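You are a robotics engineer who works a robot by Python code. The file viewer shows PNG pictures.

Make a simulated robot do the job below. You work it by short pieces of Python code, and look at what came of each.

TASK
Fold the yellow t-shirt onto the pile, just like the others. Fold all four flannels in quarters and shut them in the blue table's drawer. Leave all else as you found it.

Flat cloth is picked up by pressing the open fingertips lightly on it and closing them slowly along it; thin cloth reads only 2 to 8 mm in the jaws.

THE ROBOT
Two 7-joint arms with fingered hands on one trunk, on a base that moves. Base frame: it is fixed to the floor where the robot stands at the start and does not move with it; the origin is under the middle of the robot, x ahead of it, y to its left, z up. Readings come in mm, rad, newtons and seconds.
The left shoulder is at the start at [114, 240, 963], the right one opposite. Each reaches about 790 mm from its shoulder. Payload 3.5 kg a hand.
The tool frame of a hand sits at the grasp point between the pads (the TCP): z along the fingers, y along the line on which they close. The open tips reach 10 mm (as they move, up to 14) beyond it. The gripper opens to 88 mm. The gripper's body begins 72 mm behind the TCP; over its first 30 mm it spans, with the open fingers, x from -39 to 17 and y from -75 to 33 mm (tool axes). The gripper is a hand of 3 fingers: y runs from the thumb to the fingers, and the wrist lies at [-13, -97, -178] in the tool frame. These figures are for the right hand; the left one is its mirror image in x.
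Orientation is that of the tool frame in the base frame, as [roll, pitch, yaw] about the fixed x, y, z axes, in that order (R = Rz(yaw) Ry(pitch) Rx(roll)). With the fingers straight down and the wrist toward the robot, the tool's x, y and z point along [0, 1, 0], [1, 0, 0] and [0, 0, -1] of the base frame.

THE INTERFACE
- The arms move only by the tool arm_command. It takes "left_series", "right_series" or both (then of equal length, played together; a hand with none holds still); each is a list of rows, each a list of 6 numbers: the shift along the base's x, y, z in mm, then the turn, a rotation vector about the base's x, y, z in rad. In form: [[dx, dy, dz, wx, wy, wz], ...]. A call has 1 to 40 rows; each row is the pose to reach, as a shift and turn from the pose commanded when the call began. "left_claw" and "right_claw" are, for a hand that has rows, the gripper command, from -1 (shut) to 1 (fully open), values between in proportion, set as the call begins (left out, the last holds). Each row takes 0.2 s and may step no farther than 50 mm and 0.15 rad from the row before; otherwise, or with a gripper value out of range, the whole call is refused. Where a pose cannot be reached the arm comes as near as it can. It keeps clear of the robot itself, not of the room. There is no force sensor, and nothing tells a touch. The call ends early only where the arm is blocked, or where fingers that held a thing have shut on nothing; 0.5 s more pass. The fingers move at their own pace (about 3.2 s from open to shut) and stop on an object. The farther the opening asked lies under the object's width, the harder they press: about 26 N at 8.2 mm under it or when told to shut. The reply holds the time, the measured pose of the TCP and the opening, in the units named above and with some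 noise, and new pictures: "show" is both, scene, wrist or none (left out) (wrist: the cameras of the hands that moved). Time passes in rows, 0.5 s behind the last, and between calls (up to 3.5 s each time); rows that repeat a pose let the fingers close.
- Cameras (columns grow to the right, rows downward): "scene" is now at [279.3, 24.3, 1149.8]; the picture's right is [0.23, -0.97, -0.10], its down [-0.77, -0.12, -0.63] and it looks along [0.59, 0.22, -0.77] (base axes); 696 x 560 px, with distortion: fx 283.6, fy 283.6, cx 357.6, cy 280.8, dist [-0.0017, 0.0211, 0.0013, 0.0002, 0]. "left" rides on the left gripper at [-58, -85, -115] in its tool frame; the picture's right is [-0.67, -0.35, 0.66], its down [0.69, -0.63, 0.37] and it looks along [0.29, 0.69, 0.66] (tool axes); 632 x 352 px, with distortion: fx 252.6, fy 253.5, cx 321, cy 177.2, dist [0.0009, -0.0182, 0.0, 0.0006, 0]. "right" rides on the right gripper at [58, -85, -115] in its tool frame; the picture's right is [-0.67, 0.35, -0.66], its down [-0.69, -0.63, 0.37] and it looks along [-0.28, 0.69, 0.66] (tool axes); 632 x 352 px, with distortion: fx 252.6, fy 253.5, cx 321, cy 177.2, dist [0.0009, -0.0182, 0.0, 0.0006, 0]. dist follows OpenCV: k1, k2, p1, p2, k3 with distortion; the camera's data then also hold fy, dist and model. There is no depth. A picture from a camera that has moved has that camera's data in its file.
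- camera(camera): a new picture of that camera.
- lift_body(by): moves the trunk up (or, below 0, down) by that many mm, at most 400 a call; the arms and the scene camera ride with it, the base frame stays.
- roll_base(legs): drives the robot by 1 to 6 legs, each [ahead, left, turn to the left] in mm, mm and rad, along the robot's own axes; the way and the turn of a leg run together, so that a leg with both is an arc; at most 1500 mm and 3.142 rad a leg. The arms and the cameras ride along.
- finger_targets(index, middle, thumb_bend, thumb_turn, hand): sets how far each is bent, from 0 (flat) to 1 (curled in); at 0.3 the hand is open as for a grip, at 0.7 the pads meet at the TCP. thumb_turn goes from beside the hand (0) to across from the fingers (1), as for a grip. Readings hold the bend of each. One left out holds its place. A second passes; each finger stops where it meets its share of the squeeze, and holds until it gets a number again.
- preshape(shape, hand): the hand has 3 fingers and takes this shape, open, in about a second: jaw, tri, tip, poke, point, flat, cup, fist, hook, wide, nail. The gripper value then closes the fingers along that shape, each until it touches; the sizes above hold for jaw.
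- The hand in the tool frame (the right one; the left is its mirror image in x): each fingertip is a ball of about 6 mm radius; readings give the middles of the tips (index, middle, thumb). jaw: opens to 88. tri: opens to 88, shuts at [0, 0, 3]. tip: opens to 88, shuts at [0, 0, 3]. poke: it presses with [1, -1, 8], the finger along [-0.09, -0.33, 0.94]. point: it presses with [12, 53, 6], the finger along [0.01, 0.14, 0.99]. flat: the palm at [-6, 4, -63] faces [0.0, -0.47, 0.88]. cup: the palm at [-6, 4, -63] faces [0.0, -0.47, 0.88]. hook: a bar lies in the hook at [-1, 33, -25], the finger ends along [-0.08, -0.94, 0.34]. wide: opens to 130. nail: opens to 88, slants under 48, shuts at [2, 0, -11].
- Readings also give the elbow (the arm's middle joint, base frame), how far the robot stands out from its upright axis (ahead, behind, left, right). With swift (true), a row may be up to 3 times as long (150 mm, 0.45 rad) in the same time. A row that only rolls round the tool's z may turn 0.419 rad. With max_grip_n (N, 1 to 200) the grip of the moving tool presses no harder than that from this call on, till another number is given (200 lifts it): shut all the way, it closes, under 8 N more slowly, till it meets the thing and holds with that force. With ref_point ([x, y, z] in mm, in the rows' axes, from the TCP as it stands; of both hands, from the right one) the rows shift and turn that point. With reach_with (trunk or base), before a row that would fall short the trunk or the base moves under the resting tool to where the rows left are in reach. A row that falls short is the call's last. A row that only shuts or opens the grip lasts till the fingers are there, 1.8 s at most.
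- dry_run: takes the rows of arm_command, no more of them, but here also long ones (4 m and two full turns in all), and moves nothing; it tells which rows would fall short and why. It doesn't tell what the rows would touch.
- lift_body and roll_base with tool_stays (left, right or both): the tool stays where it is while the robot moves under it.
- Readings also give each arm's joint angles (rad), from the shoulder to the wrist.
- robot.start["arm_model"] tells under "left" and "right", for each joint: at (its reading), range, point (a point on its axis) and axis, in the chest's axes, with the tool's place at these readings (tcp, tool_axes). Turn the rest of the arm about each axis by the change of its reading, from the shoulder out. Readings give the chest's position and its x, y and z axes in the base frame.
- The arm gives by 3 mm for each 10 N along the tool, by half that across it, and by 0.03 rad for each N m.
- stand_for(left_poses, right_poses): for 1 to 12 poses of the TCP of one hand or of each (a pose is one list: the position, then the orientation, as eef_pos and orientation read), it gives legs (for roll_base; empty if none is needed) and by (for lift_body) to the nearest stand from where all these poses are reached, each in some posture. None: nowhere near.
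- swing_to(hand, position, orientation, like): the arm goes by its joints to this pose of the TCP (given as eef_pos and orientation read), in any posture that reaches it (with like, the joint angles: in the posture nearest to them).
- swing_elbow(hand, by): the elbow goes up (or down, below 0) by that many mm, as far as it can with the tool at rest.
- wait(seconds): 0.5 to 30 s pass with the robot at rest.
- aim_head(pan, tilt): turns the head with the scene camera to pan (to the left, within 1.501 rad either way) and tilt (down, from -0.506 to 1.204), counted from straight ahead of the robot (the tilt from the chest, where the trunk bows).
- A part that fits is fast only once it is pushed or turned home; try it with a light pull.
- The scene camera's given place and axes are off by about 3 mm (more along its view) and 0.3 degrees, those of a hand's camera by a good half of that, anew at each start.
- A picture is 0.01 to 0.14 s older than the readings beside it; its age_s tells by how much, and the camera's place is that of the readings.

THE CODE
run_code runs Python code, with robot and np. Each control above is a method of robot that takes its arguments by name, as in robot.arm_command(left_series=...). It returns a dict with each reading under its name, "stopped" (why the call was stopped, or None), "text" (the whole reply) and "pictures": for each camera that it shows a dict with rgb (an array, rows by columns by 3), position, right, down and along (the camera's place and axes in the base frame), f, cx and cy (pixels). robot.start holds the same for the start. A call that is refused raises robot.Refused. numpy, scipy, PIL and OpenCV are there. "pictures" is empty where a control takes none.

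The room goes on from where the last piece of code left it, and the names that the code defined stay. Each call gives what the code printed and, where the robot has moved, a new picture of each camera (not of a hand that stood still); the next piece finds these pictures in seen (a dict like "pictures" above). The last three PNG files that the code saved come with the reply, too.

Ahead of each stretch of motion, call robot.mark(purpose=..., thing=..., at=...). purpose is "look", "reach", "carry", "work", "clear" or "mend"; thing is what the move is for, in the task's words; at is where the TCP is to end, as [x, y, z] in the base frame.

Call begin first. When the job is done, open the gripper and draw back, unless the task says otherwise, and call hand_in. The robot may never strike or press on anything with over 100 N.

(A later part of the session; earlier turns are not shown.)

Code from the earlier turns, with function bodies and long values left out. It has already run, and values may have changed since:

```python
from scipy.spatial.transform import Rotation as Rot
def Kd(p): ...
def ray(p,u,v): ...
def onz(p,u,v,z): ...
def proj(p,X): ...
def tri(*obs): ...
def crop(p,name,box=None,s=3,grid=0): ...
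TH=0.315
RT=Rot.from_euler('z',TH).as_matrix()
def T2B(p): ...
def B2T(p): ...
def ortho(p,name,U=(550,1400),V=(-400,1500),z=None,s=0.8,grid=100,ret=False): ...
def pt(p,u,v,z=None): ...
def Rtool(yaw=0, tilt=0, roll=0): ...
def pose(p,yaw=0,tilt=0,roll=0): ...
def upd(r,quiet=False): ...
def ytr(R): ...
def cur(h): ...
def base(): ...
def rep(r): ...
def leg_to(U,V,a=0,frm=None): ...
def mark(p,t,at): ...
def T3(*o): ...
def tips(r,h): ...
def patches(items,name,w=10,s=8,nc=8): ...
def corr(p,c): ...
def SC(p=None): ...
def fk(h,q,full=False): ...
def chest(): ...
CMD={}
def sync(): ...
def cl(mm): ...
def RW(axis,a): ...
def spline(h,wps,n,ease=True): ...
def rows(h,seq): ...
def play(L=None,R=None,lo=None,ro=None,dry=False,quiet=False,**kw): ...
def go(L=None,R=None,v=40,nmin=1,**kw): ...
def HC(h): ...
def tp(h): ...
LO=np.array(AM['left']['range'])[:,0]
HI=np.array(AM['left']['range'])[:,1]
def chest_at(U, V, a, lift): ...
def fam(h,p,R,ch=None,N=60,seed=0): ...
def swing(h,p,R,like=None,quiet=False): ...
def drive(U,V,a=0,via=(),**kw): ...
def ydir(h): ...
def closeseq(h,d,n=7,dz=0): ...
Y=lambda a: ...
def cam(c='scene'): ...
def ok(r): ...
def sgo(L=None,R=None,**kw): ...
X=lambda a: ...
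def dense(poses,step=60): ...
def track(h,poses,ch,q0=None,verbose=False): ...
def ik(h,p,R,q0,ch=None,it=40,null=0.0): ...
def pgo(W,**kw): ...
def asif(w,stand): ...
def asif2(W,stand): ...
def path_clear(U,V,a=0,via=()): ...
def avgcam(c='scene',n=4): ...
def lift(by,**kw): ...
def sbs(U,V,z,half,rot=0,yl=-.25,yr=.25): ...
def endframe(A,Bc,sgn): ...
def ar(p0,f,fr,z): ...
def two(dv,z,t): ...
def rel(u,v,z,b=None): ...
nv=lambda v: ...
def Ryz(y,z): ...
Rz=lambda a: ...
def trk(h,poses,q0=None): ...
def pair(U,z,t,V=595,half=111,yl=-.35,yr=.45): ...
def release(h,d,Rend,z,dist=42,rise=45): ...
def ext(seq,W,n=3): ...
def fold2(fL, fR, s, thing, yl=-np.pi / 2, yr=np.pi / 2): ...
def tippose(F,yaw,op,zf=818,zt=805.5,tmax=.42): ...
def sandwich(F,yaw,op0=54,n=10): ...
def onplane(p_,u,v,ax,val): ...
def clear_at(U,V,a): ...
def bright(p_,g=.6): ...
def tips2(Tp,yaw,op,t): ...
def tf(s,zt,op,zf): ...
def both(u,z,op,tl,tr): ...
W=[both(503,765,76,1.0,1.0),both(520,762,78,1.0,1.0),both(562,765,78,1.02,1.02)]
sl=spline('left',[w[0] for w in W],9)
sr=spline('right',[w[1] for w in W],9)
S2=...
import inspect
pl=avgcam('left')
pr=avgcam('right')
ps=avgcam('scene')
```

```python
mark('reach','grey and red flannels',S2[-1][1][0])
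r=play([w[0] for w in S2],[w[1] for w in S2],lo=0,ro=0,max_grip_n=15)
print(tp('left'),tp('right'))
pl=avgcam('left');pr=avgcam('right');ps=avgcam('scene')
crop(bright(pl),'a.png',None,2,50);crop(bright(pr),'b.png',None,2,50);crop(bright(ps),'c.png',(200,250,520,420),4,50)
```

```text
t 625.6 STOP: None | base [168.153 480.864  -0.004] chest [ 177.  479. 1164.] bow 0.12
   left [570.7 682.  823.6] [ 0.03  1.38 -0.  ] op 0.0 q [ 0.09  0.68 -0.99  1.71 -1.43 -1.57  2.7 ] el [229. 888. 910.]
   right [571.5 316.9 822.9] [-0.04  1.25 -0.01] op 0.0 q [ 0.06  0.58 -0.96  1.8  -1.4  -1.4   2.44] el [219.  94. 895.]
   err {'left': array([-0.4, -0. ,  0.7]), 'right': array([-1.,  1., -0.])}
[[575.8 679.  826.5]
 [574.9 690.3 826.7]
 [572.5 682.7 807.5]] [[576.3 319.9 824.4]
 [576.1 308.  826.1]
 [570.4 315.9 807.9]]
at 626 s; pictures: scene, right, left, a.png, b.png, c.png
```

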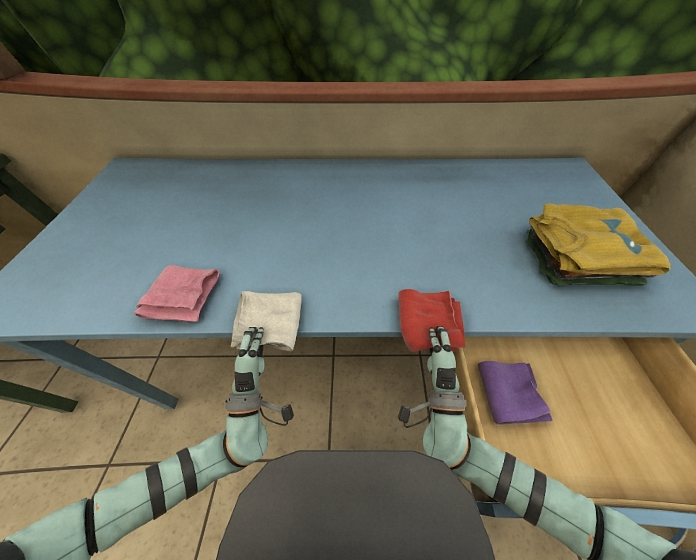

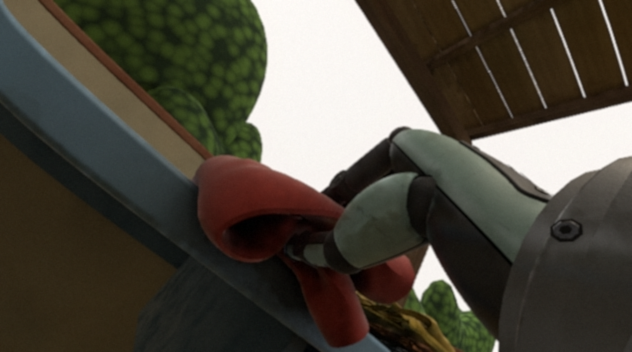

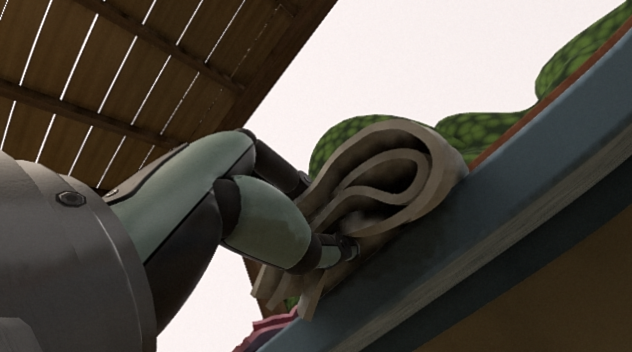

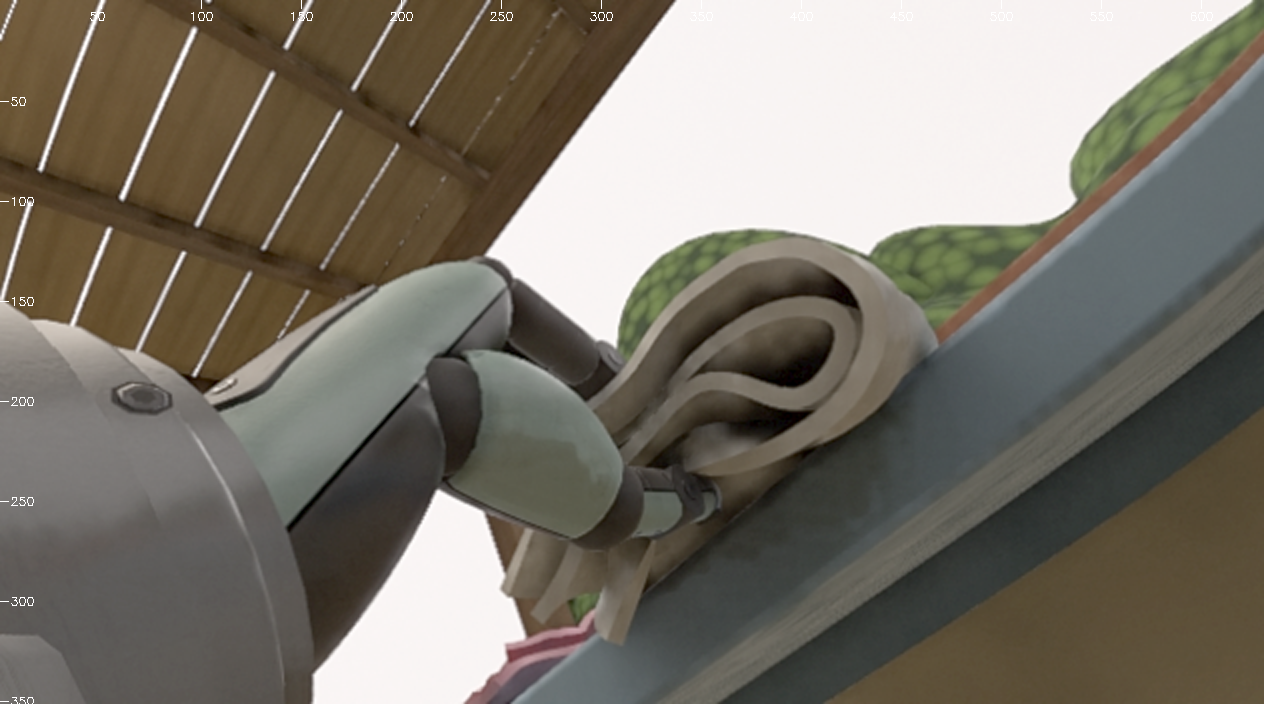

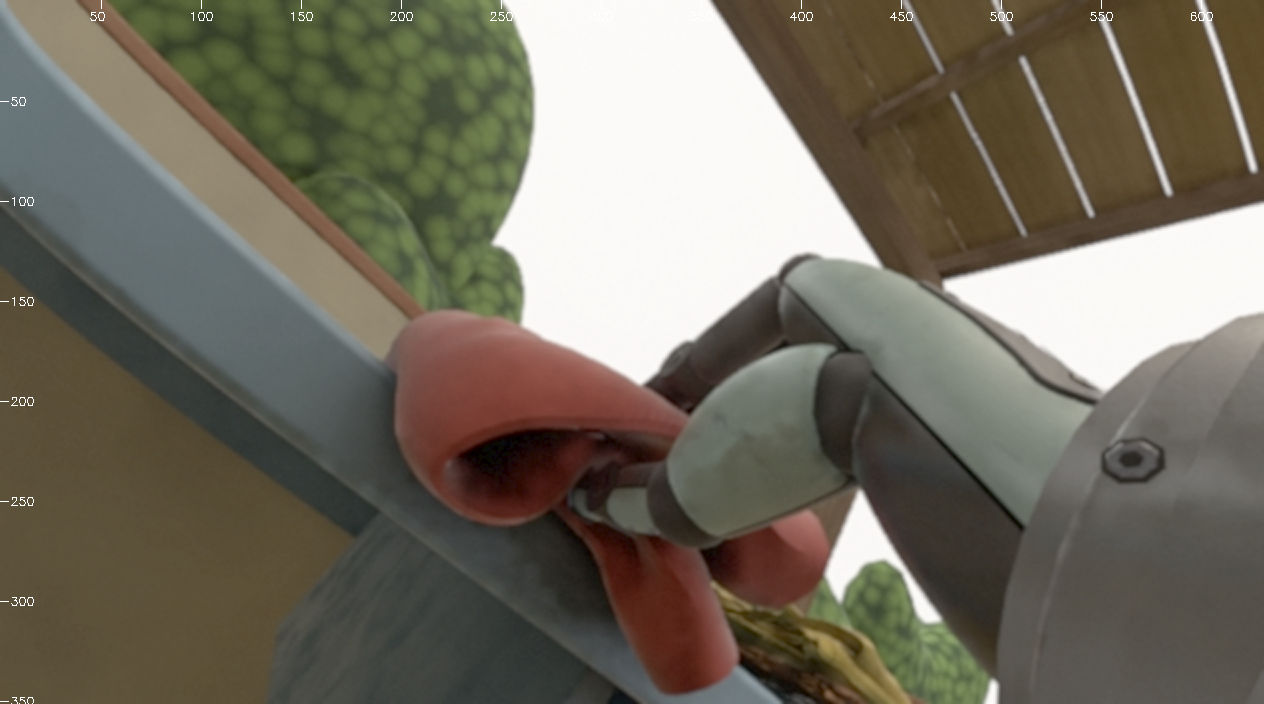

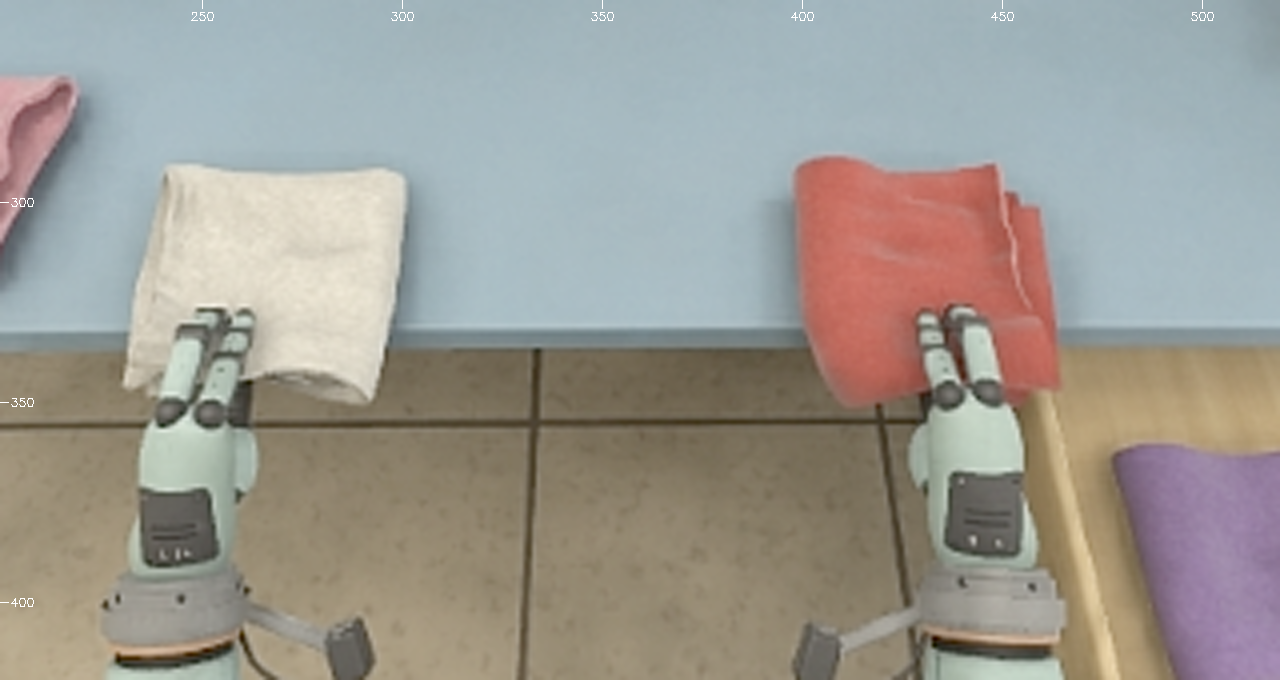

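```python
def liftw(h):
    p0,R0=CMD[h]; V=p0[1]
    return [(np.array([590,V,868.]),Rtool(0,.9)),(np.array([625,V,912.]),Rtool(0,.45)),(np.array([635,V,960.]),Rtool(0,.1))]
Lw,Rw=liftw('left'),liftw('right')
r=go(Lw,Rw,v=18,dry=True)
print(path_clear(28,30,0,via=[(35,375,0)]))
if ok(r):
    mark('carry','grey and red flannels',Rw[-1][0])
    go(Lw,Rw,v=18)
    pl=avgcam('left');pr=avgcam('right');ps=avgcam('scene')
    crop(bright(pl),'a.png',None,2,50);crop(bright(pr),'b.png',None,2,50);crop(bright(ps),'c.png',(130,170,560,420),3,50)
```

```text
every row is in reach
[62.83  59.327 55.823 52.319 48.814 45.353 42.294 39.803 37.992 36.962 36.777 37.451 38.939 38.341 37.618 37.734 38.681 40.401 39.332 39.029 39.537
 40.825 42.824 45.439 48.571 52.127 56.026 60.202 64.584 67.742 62.796 59.685 58.702 58.933 59.167 59.4   59.633 59.867 60.1   60.333 60.567 60.8
 61.033 61.267 61.143 52.88  46.029 41.299 39.462 39.667 34.314 29.962 29.367 29.6   29.833 30.067 30.3   30.533 30.767 31.   ]
t 631.2 STOP: None | base [168.153 480.864  -0.004] chest [ 179.  479. 1164.] bow 0.13
   left [634.2 682.6 960.8] [-0.   0.1 -0. ] op 0.0 q [ 0.67  0.92 -0.47  2.31  1.23 -2.01  1.66] el [ 391.  928. 1017.]
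   right [634.5 317.  960.7] [ 0.    0.1  -0.01] op 0.0 q [ 0.57  0.3  -0.23  2.27  1.07 -2.46  1.44] el [382. 176. 911.]
   err {'left': array([-0.8,  0.6,  0.8]), 'right': array([-0.5,  1. ,  0.7])}
at 632 s; pictures: scene, right, left, a.png, b.png, c.png
```

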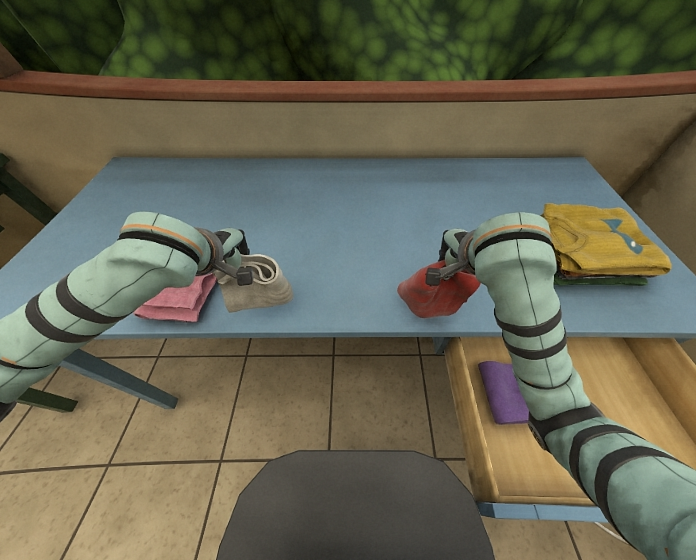

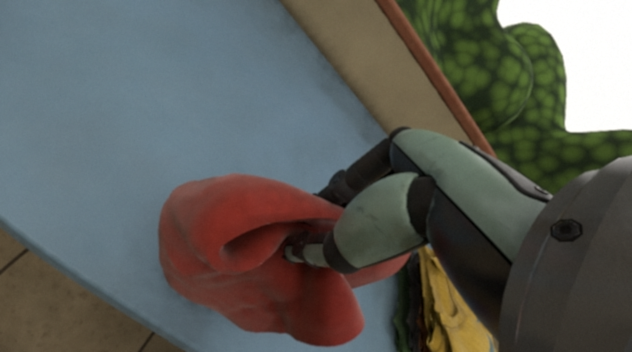

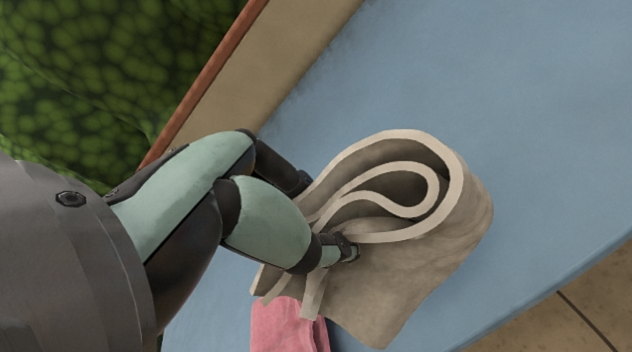

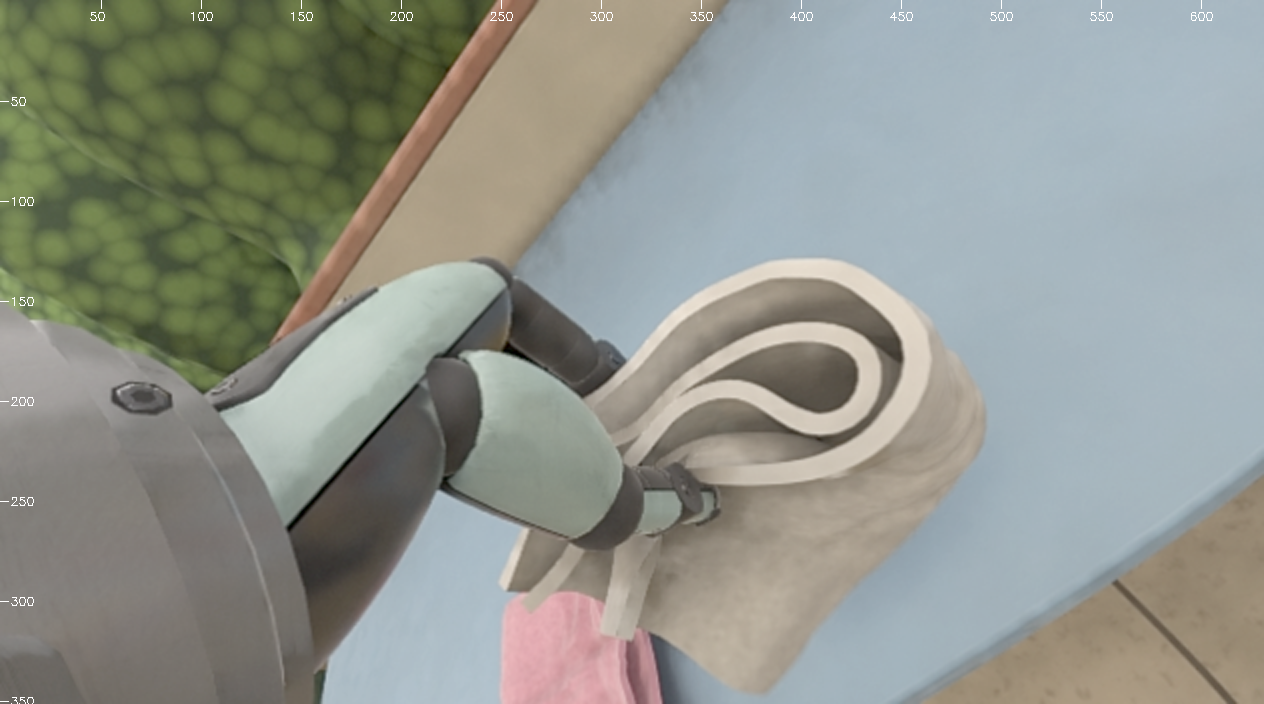

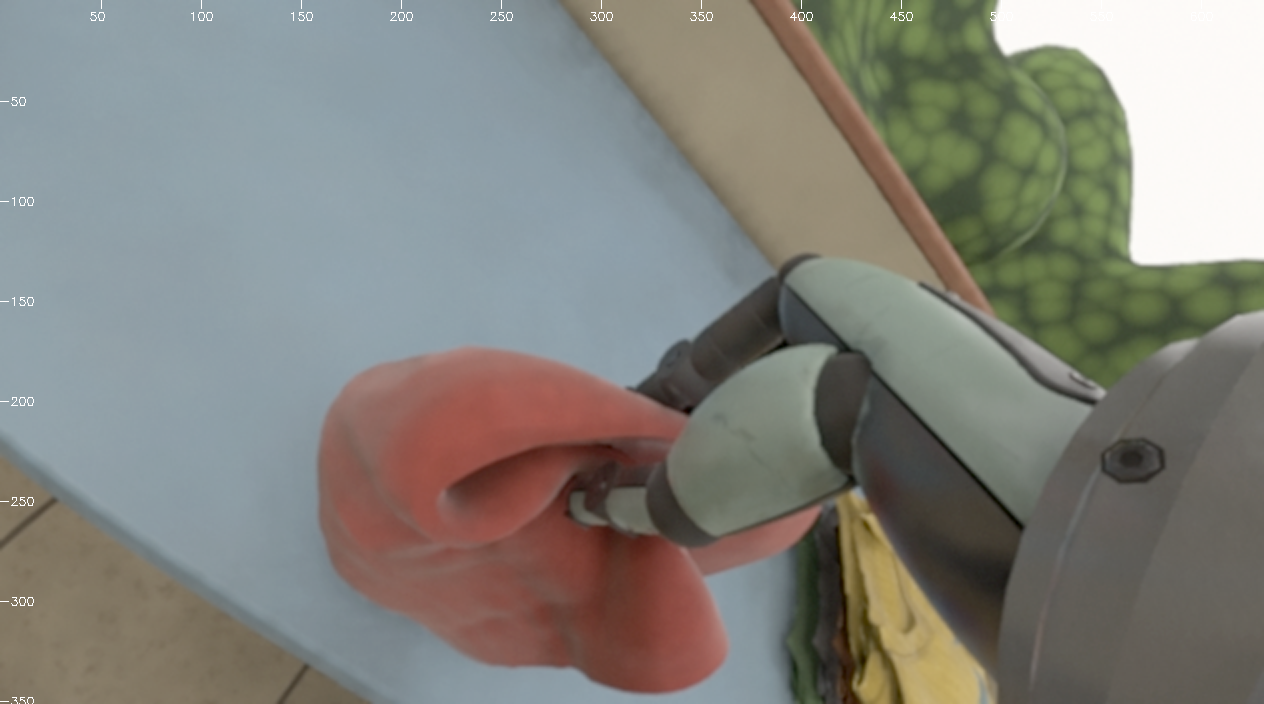

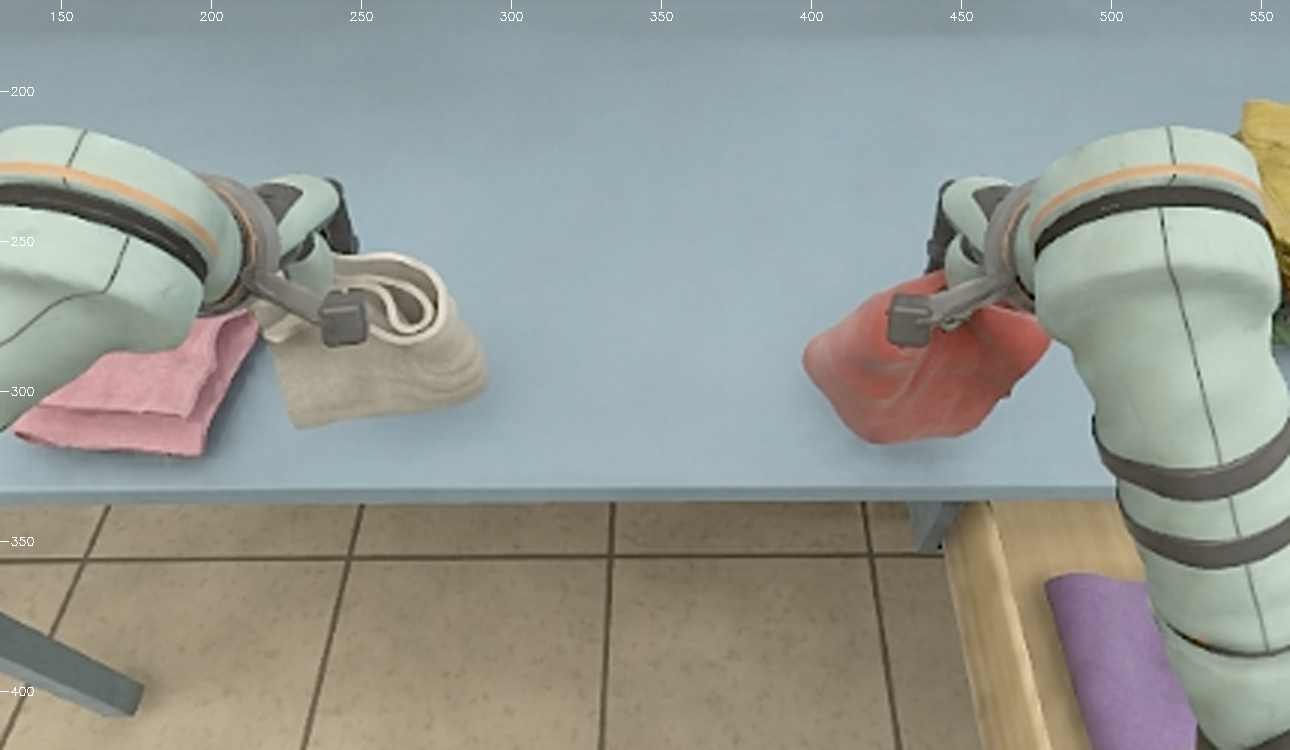

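```python
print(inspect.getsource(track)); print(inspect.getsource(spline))
ST=(28,30,0)
def layw(V):
    return [(np.array([440,V,880.]),Rtool(0,-.2)),(np.array([405,V,800.]),Rtool(0,-.55)),(np.array([398,V,735.]),Rtool(0,-.75)),(np.array([410,V,657.]),Rtool(0,-.9))]
for h,V in(('right',-180),('left',-38)):
    w=[asif(x,ST) for x in layw(V)]
    sq=spline(h,w,20)
    r=play(**{h[0].upper():sq},dry=True)
    track(h,sq,chest(),True)
```

```text
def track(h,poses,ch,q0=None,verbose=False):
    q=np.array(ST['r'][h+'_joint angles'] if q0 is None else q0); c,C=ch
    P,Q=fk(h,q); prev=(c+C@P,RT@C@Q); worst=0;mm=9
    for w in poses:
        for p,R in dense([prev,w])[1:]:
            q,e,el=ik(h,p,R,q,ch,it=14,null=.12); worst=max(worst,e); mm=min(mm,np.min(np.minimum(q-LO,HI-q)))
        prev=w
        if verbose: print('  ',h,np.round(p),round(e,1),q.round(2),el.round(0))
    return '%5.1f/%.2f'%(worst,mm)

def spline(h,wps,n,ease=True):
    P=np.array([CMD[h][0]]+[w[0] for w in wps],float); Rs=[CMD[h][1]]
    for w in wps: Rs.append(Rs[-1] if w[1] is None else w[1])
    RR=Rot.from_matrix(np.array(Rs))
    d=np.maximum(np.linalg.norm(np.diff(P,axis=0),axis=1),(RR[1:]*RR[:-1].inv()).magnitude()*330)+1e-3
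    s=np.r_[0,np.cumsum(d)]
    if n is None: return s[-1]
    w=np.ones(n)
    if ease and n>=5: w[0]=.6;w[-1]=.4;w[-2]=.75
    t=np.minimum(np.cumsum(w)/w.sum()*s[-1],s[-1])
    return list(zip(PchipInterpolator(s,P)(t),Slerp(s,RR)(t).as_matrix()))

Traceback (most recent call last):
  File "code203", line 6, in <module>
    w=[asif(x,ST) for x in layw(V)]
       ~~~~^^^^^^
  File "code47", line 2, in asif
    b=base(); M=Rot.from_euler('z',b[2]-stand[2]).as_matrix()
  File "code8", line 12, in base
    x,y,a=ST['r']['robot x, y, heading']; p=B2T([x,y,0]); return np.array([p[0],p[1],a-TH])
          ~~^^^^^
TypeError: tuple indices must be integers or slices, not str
at 632 s; pictures: none, as the robot has not moved
```

```python
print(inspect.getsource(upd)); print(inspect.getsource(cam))
import re
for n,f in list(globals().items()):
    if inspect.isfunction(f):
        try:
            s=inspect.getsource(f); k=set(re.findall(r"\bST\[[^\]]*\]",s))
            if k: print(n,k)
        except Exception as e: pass
rr=robot.camera(camera='scene'); print([k for k in rr])
```

```text
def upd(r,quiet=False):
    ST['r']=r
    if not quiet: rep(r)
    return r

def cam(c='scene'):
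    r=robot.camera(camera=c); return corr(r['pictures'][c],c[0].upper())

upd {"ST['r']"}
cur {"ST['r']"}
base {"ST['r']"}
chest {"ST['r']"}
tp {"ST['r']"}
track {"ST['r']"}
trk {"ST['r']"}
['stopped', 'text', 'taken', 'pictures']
at 633 s; pictures: none, as the robot has not moved
```

```python
rr=robot.dry_run(left_series=[[0]*6],right_series=[[0]*6]); print([k for k in rr]); print(rr['text'])
print([k for k in robot.start])
print([a for a in dir(robot) if not a.startswith('_')])
```

```text
['stopped', 'text', 'every row is in reach', 'left fingertips at the last pose, as now bent (base frame)', 'right fingertips at the last pose, as now bent (base frame)', 'pictures']
every row is in reach
left fingertips at the last pose, as now bent (base frame): [[395.0, 842.0, 958.0], [392.0, 855.0, 958.0], [377.0, 841.0, 955.0]]
right fingertips at the last pose, as now bent (base frame): [[504.0, 502.0, 957.0], [510.0, 490.0, 957.0], [490.0, 492.0, 954.0]]
['stopped', 'text', 't', 'left_eef_pos', 'left_orientation', 'left_opening', 'left_shape', 'left_bend', 'left_fingertips', 'left_joint angles', 'left_elbow', 'right_eef_pos', 'right_orientation', 'right_opening', 'right_shape', 'right_bend', 'right_fingertips', 'right_joint angles', 'right_elbow', 'trunk travel left (down, up)', 'robot x, y, heading', 'stands out', 'chest position', 'chest axes', 'head pan, tilt', 'pictures', 'arm_model']
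['Refused', 'start']
at 633 s; pictures: scene
```

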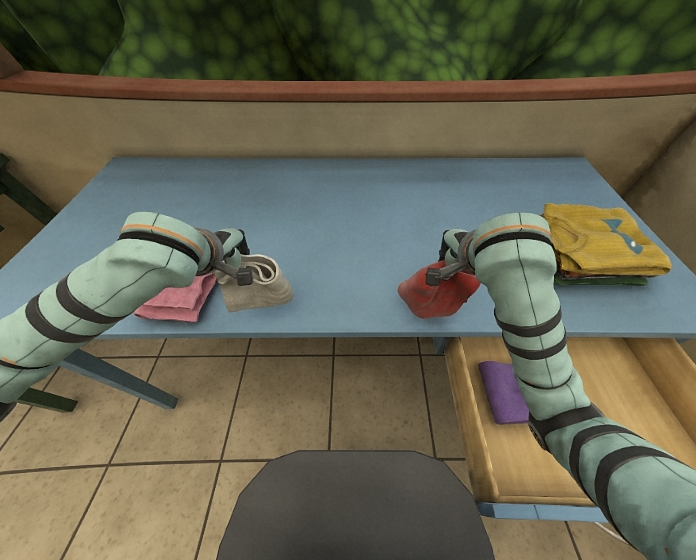

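```python
b_=T2B([168.153,480.864,0])
Cm=RT@Rot.from_euler('z',-.004).as_matrix()@Rot.from_euler('y',.127).as_matrix()
ST={'r':{'robot x, y, heading':[b_[0],b_[1],TH-.004],'chest position':T2B([179,479,1164.]),'chest axes':Cm.T,
 'left_eef_pos':T2B(CMD['left'][0]),'right_eef_pos':T2B(CMD['right'][0]),
 'left_orientation':Rot.from_matrix(CMD['left'][1]).as_euler('xyz'),'right_orientation':Rot.from_matrix(CMD['right'][1]).as_euler('xyz'),
 'left_joint angles':[0.67,0.92,-0.47,2.31,1.23,-2.01,1.66],'right_joint angles':[0.57,0.3,-0.23,2.27,1.07,-2.46,1.44]}}
print(base(),LO,HI)
FS=(28,30,0)
for h,V in(('right',-180),('left',-38)):
    w=[asif(x,FS) for x in layw(V)]
    sq=spline(h,w,20)
    r=play(**{h[0].upper():sq},dry=True)
    print(track(h,sq[1::2],chest(),verbose=True))
```

```text
[168.153 480.864  -0.004] [-1.152 -0.401 -2.566  0.035 -2.862 -2.862 -3.002] [2.967 2.566 2.566 2.513 2.862 2.862 3.002]
every row is in reach
   right [616. 296. 936.] 0.0 [ 0.5   0.32 -0.19  2.27  1.16 -2.48  1.44] [363. 162. 903.]
   right [596. 277. 907.] 0.0 [ 0.43  0.36 -0.16  2.26  1.26 -2.52  1.46] [342. 147. 897.]
   right [579. 269. 879.] 0.0 [ 0.38  0.4  -0.18  2.22  1.33 -2.53  1.5 ] [328. 135. 896.]
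   right [564. 269. 852.] 0.0 [ 0.37  0.44 -0.22  2.16  1.42 -2.54  1.56] [324. 125. 899.]
   right [552. 269. 826.] 0.0 [ 0.37  0.48 -0.28  2.08  1.49 -2.52  1.59] [325. 114. 904.]
   right [544. 269. 796.] 0.0 [ 0.39  0.51 -0.34  1.97  1.52 -2.46  1.57] [328. 109. 908.]
   right [538. 269. 758.] 0.0 [ 0.4   0.5  -0.39  1.81  1.49 -2.37  1.48] [331. 113. 907.]
   right [538. 269. 718.] 0.0 [ 0.43  0.47 -0.43  1.62  1.43 -2.26  1.36] [339. 125. 905.]
   right [544. 269. 679.] 0.0 [ 0.48  0.42 -0.46  1.39  1.36 -2.13  1.21] [354. 141. 906.]
   right [549. 269. 657.] 0.0 [ 0.53  0.39 -0.49  1.22  1.32 -2.04  1.11] [368. 153. 909.]
  0.0/0.25
left hand would fall short: row 9, 10, 11, 12, 13, 14, 15, 16, 17, 18, 19, 20 (row 9: the arm would meet the other arm; short by 17.0 mm and 0.035 rad; another posture of the arm reaches the last pose; with reach_with the robot looks for a place from which the rows are in reach)
   left [629. 610. 957.] 0.0 [ 0.87  0.75 -0.67  2.24  1.32 -2.23  1.92] [ 442.  874. 1016.]
   left [619. 531. 946.] 0.0 [ 1.04  0.57 -0.86  2.11  1.41 -2.36  2.16] [ 483.  810. 1024.]
   left [608. 470. 929.] 0.0 [ 1.15  0.42 -0.99  1.96  1.44 -2.34  2.27] [ 502.  758. 1034.]
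   left [595. 428. 907.] 0.0 [ 1.18  0.31 -1.06  1.83  1.43 -2.29  2.29] [ 505.  721. 1032.]
   left [582. 411. 883.] 0.0 [ 1.18  0.26 -1.1   1.77  1.42 -2.23  2.28] [ 501.  707. 1026.]
   left [563. 411. 850.] 0.0 [ 1.14  0.24 -1.11  1.69  1.48 -2.14  2.21] [ 495.  706. 1014.]
   left [546. 411. 805.] 0.0 [ 1.07  0.21 -1.12  1.55  1.51 -2.03  2.07] [482. 702. 995.]
   left [538. 411. 748.] 0.0 [ 1.01  0.14 -1.12  1.29  1.51 -1.89  1.83] [466. 686. 976.]
   left [542. 411. 690.] 0.2 [ 0.99  0.   -1.1   0.89  1.48 -1.72  1.53] [452. 648. 968.]
   left [550. 411. 657.] 0.2 [ 1.08 -0.2  -1.05  0.36  1.48 -1.53  1.18] [442. 586. 989.]
  0.2/0.20
at 633 s; pictures: scene
```

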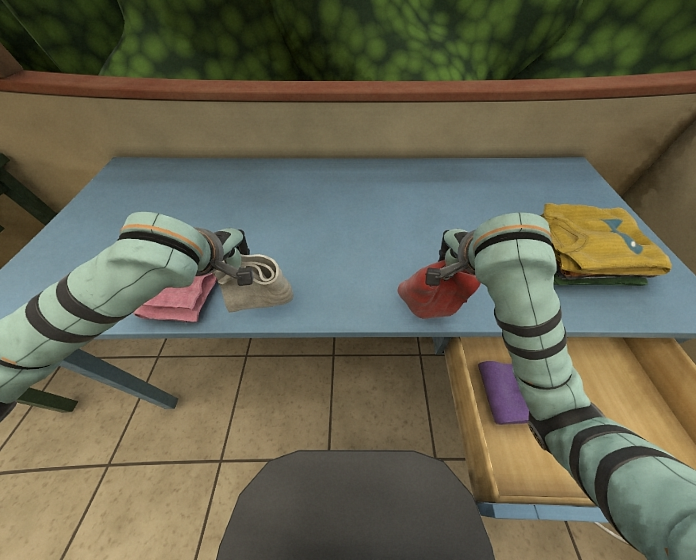

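```python
for FS in[(28,-20,0),(28,-50,0)]:
  for h,V in(('right',-180),('left',-35)):
    w=[asif(x,FS) for x in layw(V)[:-1]+[(np.array([410,V,657.]),Rtool(0,-.75)),(np.array([452,V,662.]),Rtool(0,-.6))]]
    sq=spline(h,w,20)
    print(FS,track(h,sq[11::2],chest(),verbose=True))
print(path_clear(28,-40,0,via=[(35,375,0)]).min())
```

```text
right [539. 319. 763.] 0.0 [ 0.4   0.27 -0.34  1.81  1.42 -2.57  1.58] [329. 176. 884.]
   right [538. 319. 717.] 0.0 [ 0.41  0.28 -0.39  1.62  1.29 -2.35  1.4 ] [334. 176. 886.]
   right [545. 319. 665.] 0.0 [ 0.43  0.28 -0.44  1.42  1.11 -2.05  1.19] [339. 179. 887.]
   right [565. 319. 658.] 0.0 [ 0.46  0.29 -0.47  1.38  1.03 -1.91  1.13] [346. 177. 891.]
   right [592. 319. 662.] 0.0 [ 0.5   0.3  -0.48  1.35  0.98 -1.82  1.09] [358. 176. 897.]
(28, -20, 0)   0.0/0.22
   left [548. 464. 812.] 0.0 [ 0.95  0.33 -1.02  1.73  1.5  -2.16  2.07] [465. 749. 976.]
   left [539. 464. 758.] 0.0 [ 0.9   0.27 -1.02  1.51  1.5  -2.02  1.87] [452. 736. 959.]
   left [541. 464. 690.] 0.0 [ 0.85  0.19 -1.05  1.22  1.38 -1.81  1.62] [439. 713. 944.]
   left [558. 464. 657.] 0.0 [ 0.86  0.13 -1.06  1.05  1.25 -1.64  1.48] [436. 697. 943.]
   left [592. 464. 662.] 0.0 [ 0.9   0.13 -1.06  1.01  1.18 -1.56  1.45] [445. 693. 952.]
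(28, -20, 0)   0.0/0.25
   right [539. 349. 765.] 0.0 [ 0.42  0.2  -0.37  1.79  1.38 -2.6   1.62] [334. 200. 882.]
   right [538. 349. 718.] 0.0 [ 0.44  0.22 -0.42  1.59  1.27 -2.36  1.45] [340. 195. 885.]
   right [545. 349. 666.] 0.0 [ 0.46  0.23 -0.49  1.39  1.1  -2.05  1.24] [346. 195. 887.]
   right [565. 349. 658.] 0.0 [ 0.49  0.24 -0.51  1.35  1.02 -1.91  1.18] [354. 193. 892.]
   right [592. 349. 662.] 0.0 [ 0.53  0.26 -0.53  1.32  0.97 -1.82  1.15] [366. 192. 898.]
(28, -50, 0)   0.0/0.19
   left [546. 494. 804.] 0.0 [ 0.9   0.41 -1.    1.78  1.52 -2.14  2.02] [456. 775. 971.]
   left [539. 494. 750.] 0.0 [ 0.85  0.34 -1.    1.55  1.51 -2.01  1.82] [445. 760. 955.]
   left [542. 494. 685.] 0.0 [ 0.81  0.26 -1.02  1.28  1.37 -1.81  1.58] [432. 738. 939.]
   left [560. 494. 657.] 0.0 [ 0.81  0.21 -1.03  1.15  1.25 -1.66  1.47] [431. 725. 938.]
   left [592. 494. 662.] 0.0 [ 0.85  0.21 -1.03  1.11  1.18 -1.58  1.44] [440. 721. 946.]
(28, -50, 0)   0.0/0.25
28.433333333333337
at 633 s; pictures: none, as the robot has not moved
```

```python
mark('carry','grey and red flannels',[495,-175,960])
r=drive(27,-15,0,via=[(32,378,0)])
pl=avgcam('left');pr=avgcam('right');ps=avgcam('scene')
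crop(bright(pl),'a.png',None,2,50);crop(bright(pr),'b.png',None,2,50);crop(bright(ps),'c.png',None,2,50)
```

```text
t 637.0 STOP: None | base [ 29.45  -20.009   0.006] chest [  39.  -16. 1164.] bow 0.13
   left [493.3 189.8 960.4] [ 0.   0.1 -0. ] op 0.0 q [ 0.68  0.92 -0.47  2.31  1.24 -2.02  1.66] el [ 249.  431. 1018.]
   right [ 495.5 -176.   960.6] [ 0.01  0.1  -0.  ] op 0.0 q [ 0.56  0.3  -0.23  2.28  1.07 -2.46  1.44] el [ 243. -321.  910.]
at 637 s; pictures: scene, right, left, a.png, b.png, c.png
```

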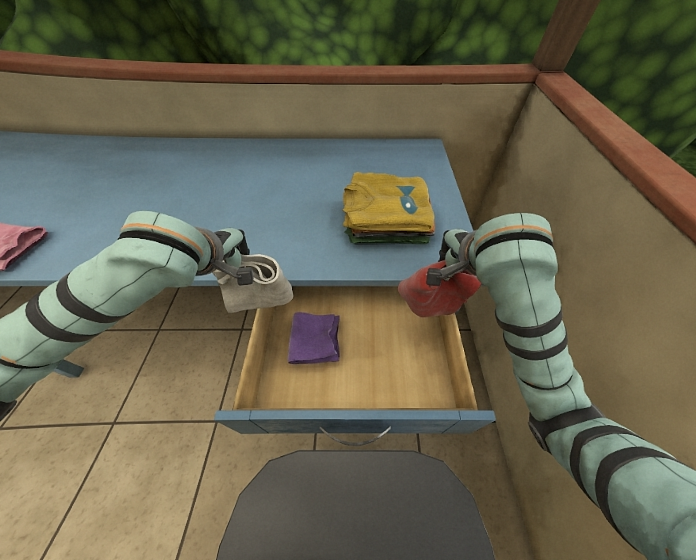

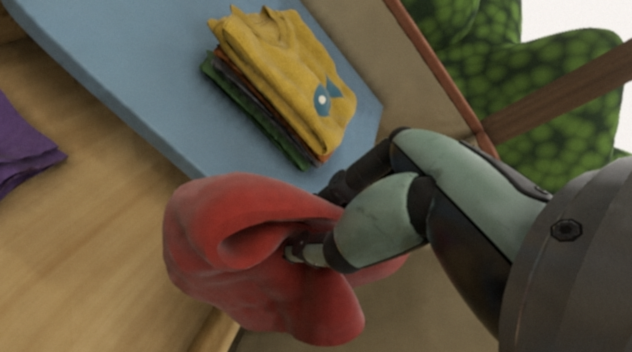

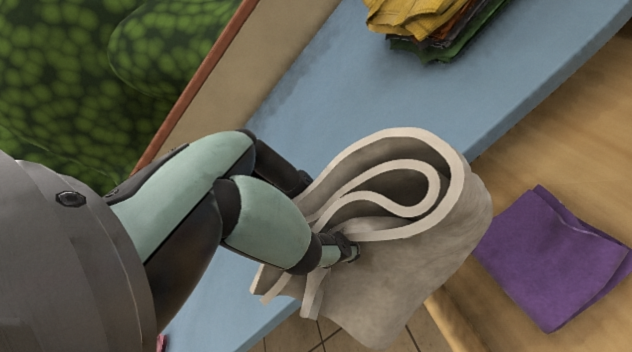

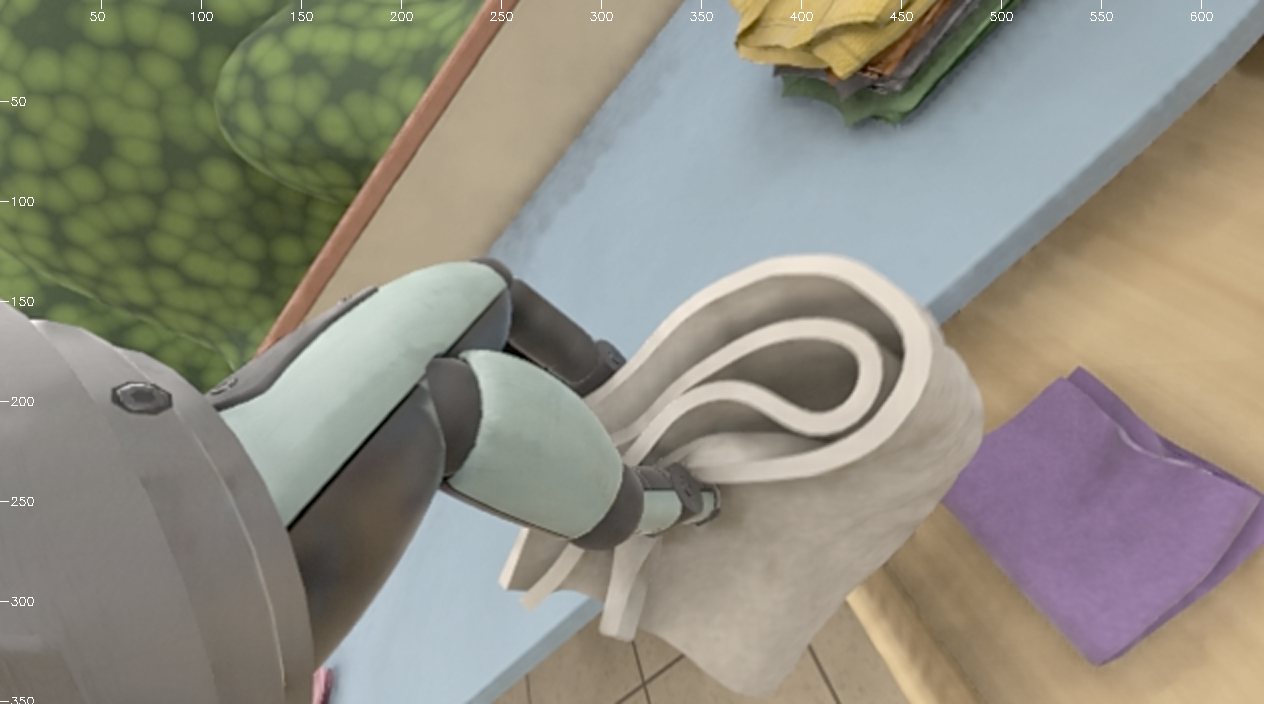

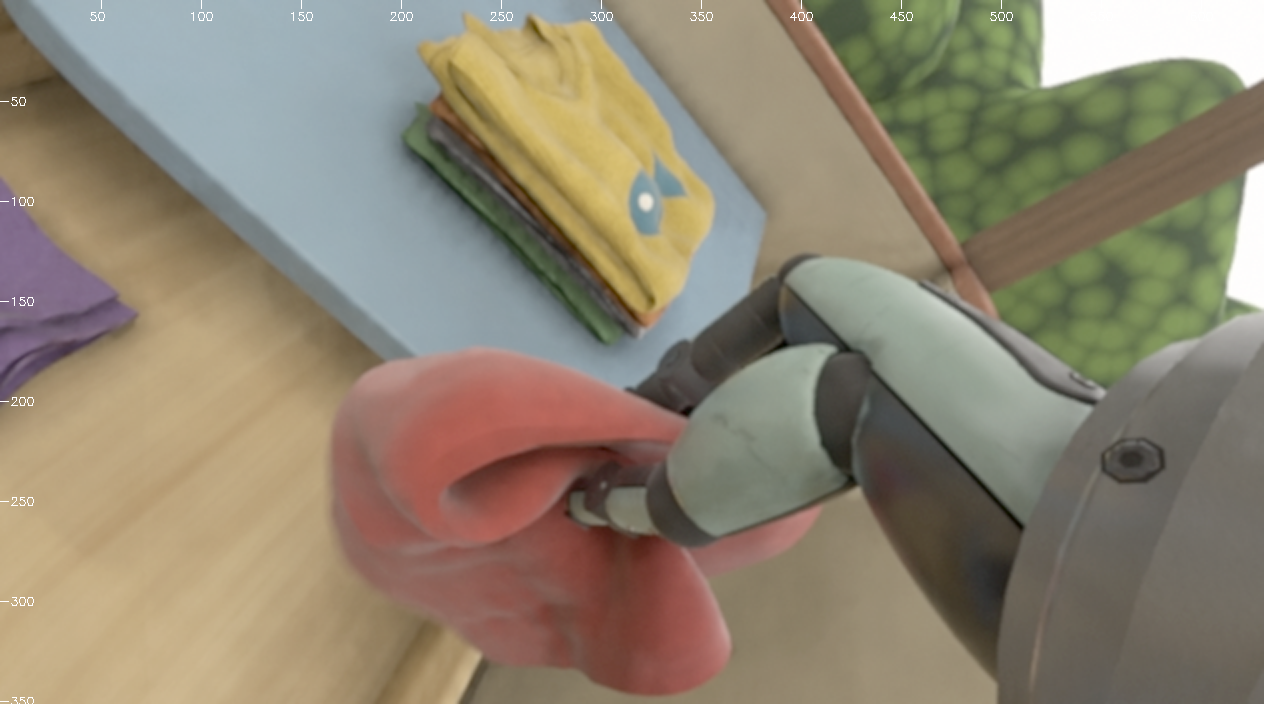

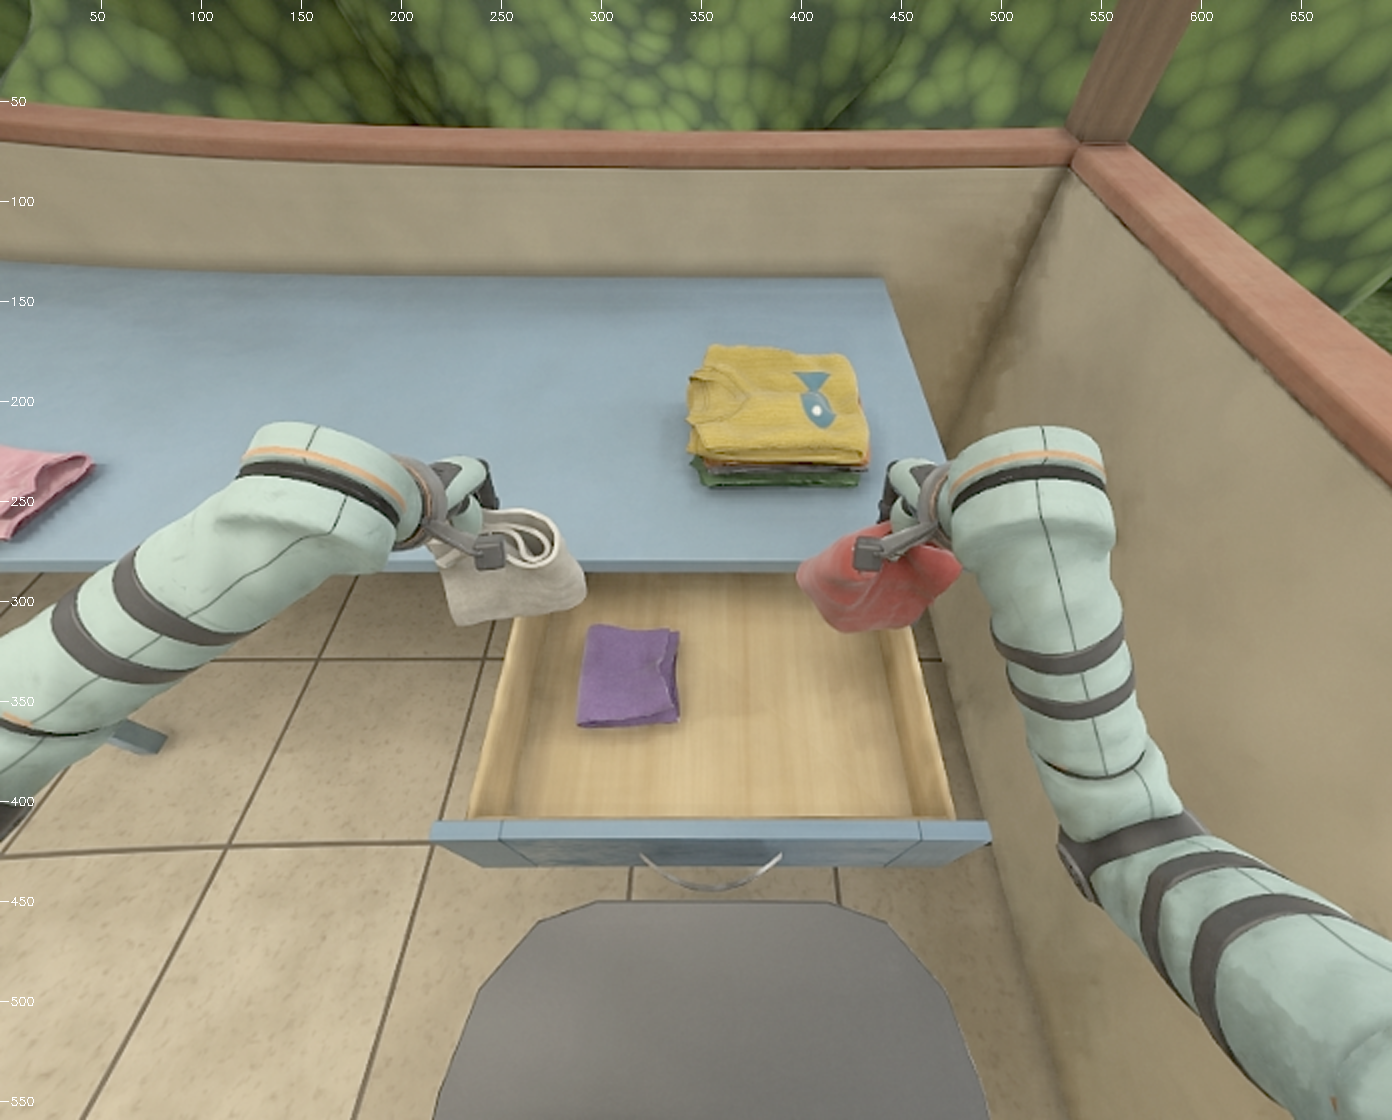

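```python
for nm,u,v,z in[('floor R near',454,408,626),('floor R far',440,318,626),('floor L near',257,408,626),('floor L far',272,310,626),('panel inner top',350,410.5,767),('panel outer top',350,419.5,767),('table edge',350,281,801),('pur NL',289,363,635),('pur NR',340,361,630),('pur FR',340,315,630),('pur FL',295,313,650),
   ('red left',398,289,900),('red right',481,283,950),('grey left',213,271,980),('grey right',293,295,880),('grey BL',228,312,865)]:
    print(nm,pt(ps,u,v,z).round(0))
print(B2T(ps['position']))
```

```text
floor R near [ 331. -255.  626.]
floor R far [ 578. -263.  626.]
floor L near [328. 222. 626.]
floor L far [602. 237. 626.]
panel inner top [293.  -6. 767.]
panel outer top [277.  -7. 767.]
table edge [582.  -1. 801.]
pur NL [436. 160. 635.]
pur NR [444.  26. 630.]
pur FR [584.  32. 630.]
pur FL [578. 161. 650.]
red left [ 490. -100.  900.]
red right [ 469. -242.  950.]
grey left [470. 229. 980.]
grey right [487. 112. 880.]
grey BL [455. 241. 865.]
[ 166.285  -21.039 1362.55 ]
at 637 s; pictures: none, as the robot has not moved
```

```python
V=-178
w=[(np.array([445,V,880.]),Rtool(0,-.2)),(np.array([405,V,800.]),Rtool(0,-.5)),(np.array([390,V,735.]),Rtool(0,-.65))]
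mark('carry','red flannel',[410,V,657])
sgo(None,w,v=22)
pl=avgcam('left');pr=avgcam('right');ps=avgcam('scene')
crop(bright(pl),'a.png',None,2,50);crop(bright(pr),'b.png',None,2,50);crop(bright(ps),'c.png',(220,260,540,450),4,20)
```

```text
every row is in reach
t 640.5 STOP: None | base [ 29.545 -20.04    0.006] chest [  39.  -19. 1164.] bow 0.13
   left [493.5 187.4 960.9] [0.  0.1 0. ] op 0.0 q [ 0.68  0.92 -0.47  2.31  1.24 -2.02  1.66] el [ 250.  431. 1017.]
   right [ 389.4 -180.   735. ] [-0.   -0.65  0.  ] op 0.0 q [ 0.36  0.38 -0.45  1.82  1.31 -2.31  1.49] el [ 182. -351.  889.]
   err {'right': array([-0.6, -2. ,  0. ])}
at 641 s; pictures: scene, right, a.png, b.png, c.png
```

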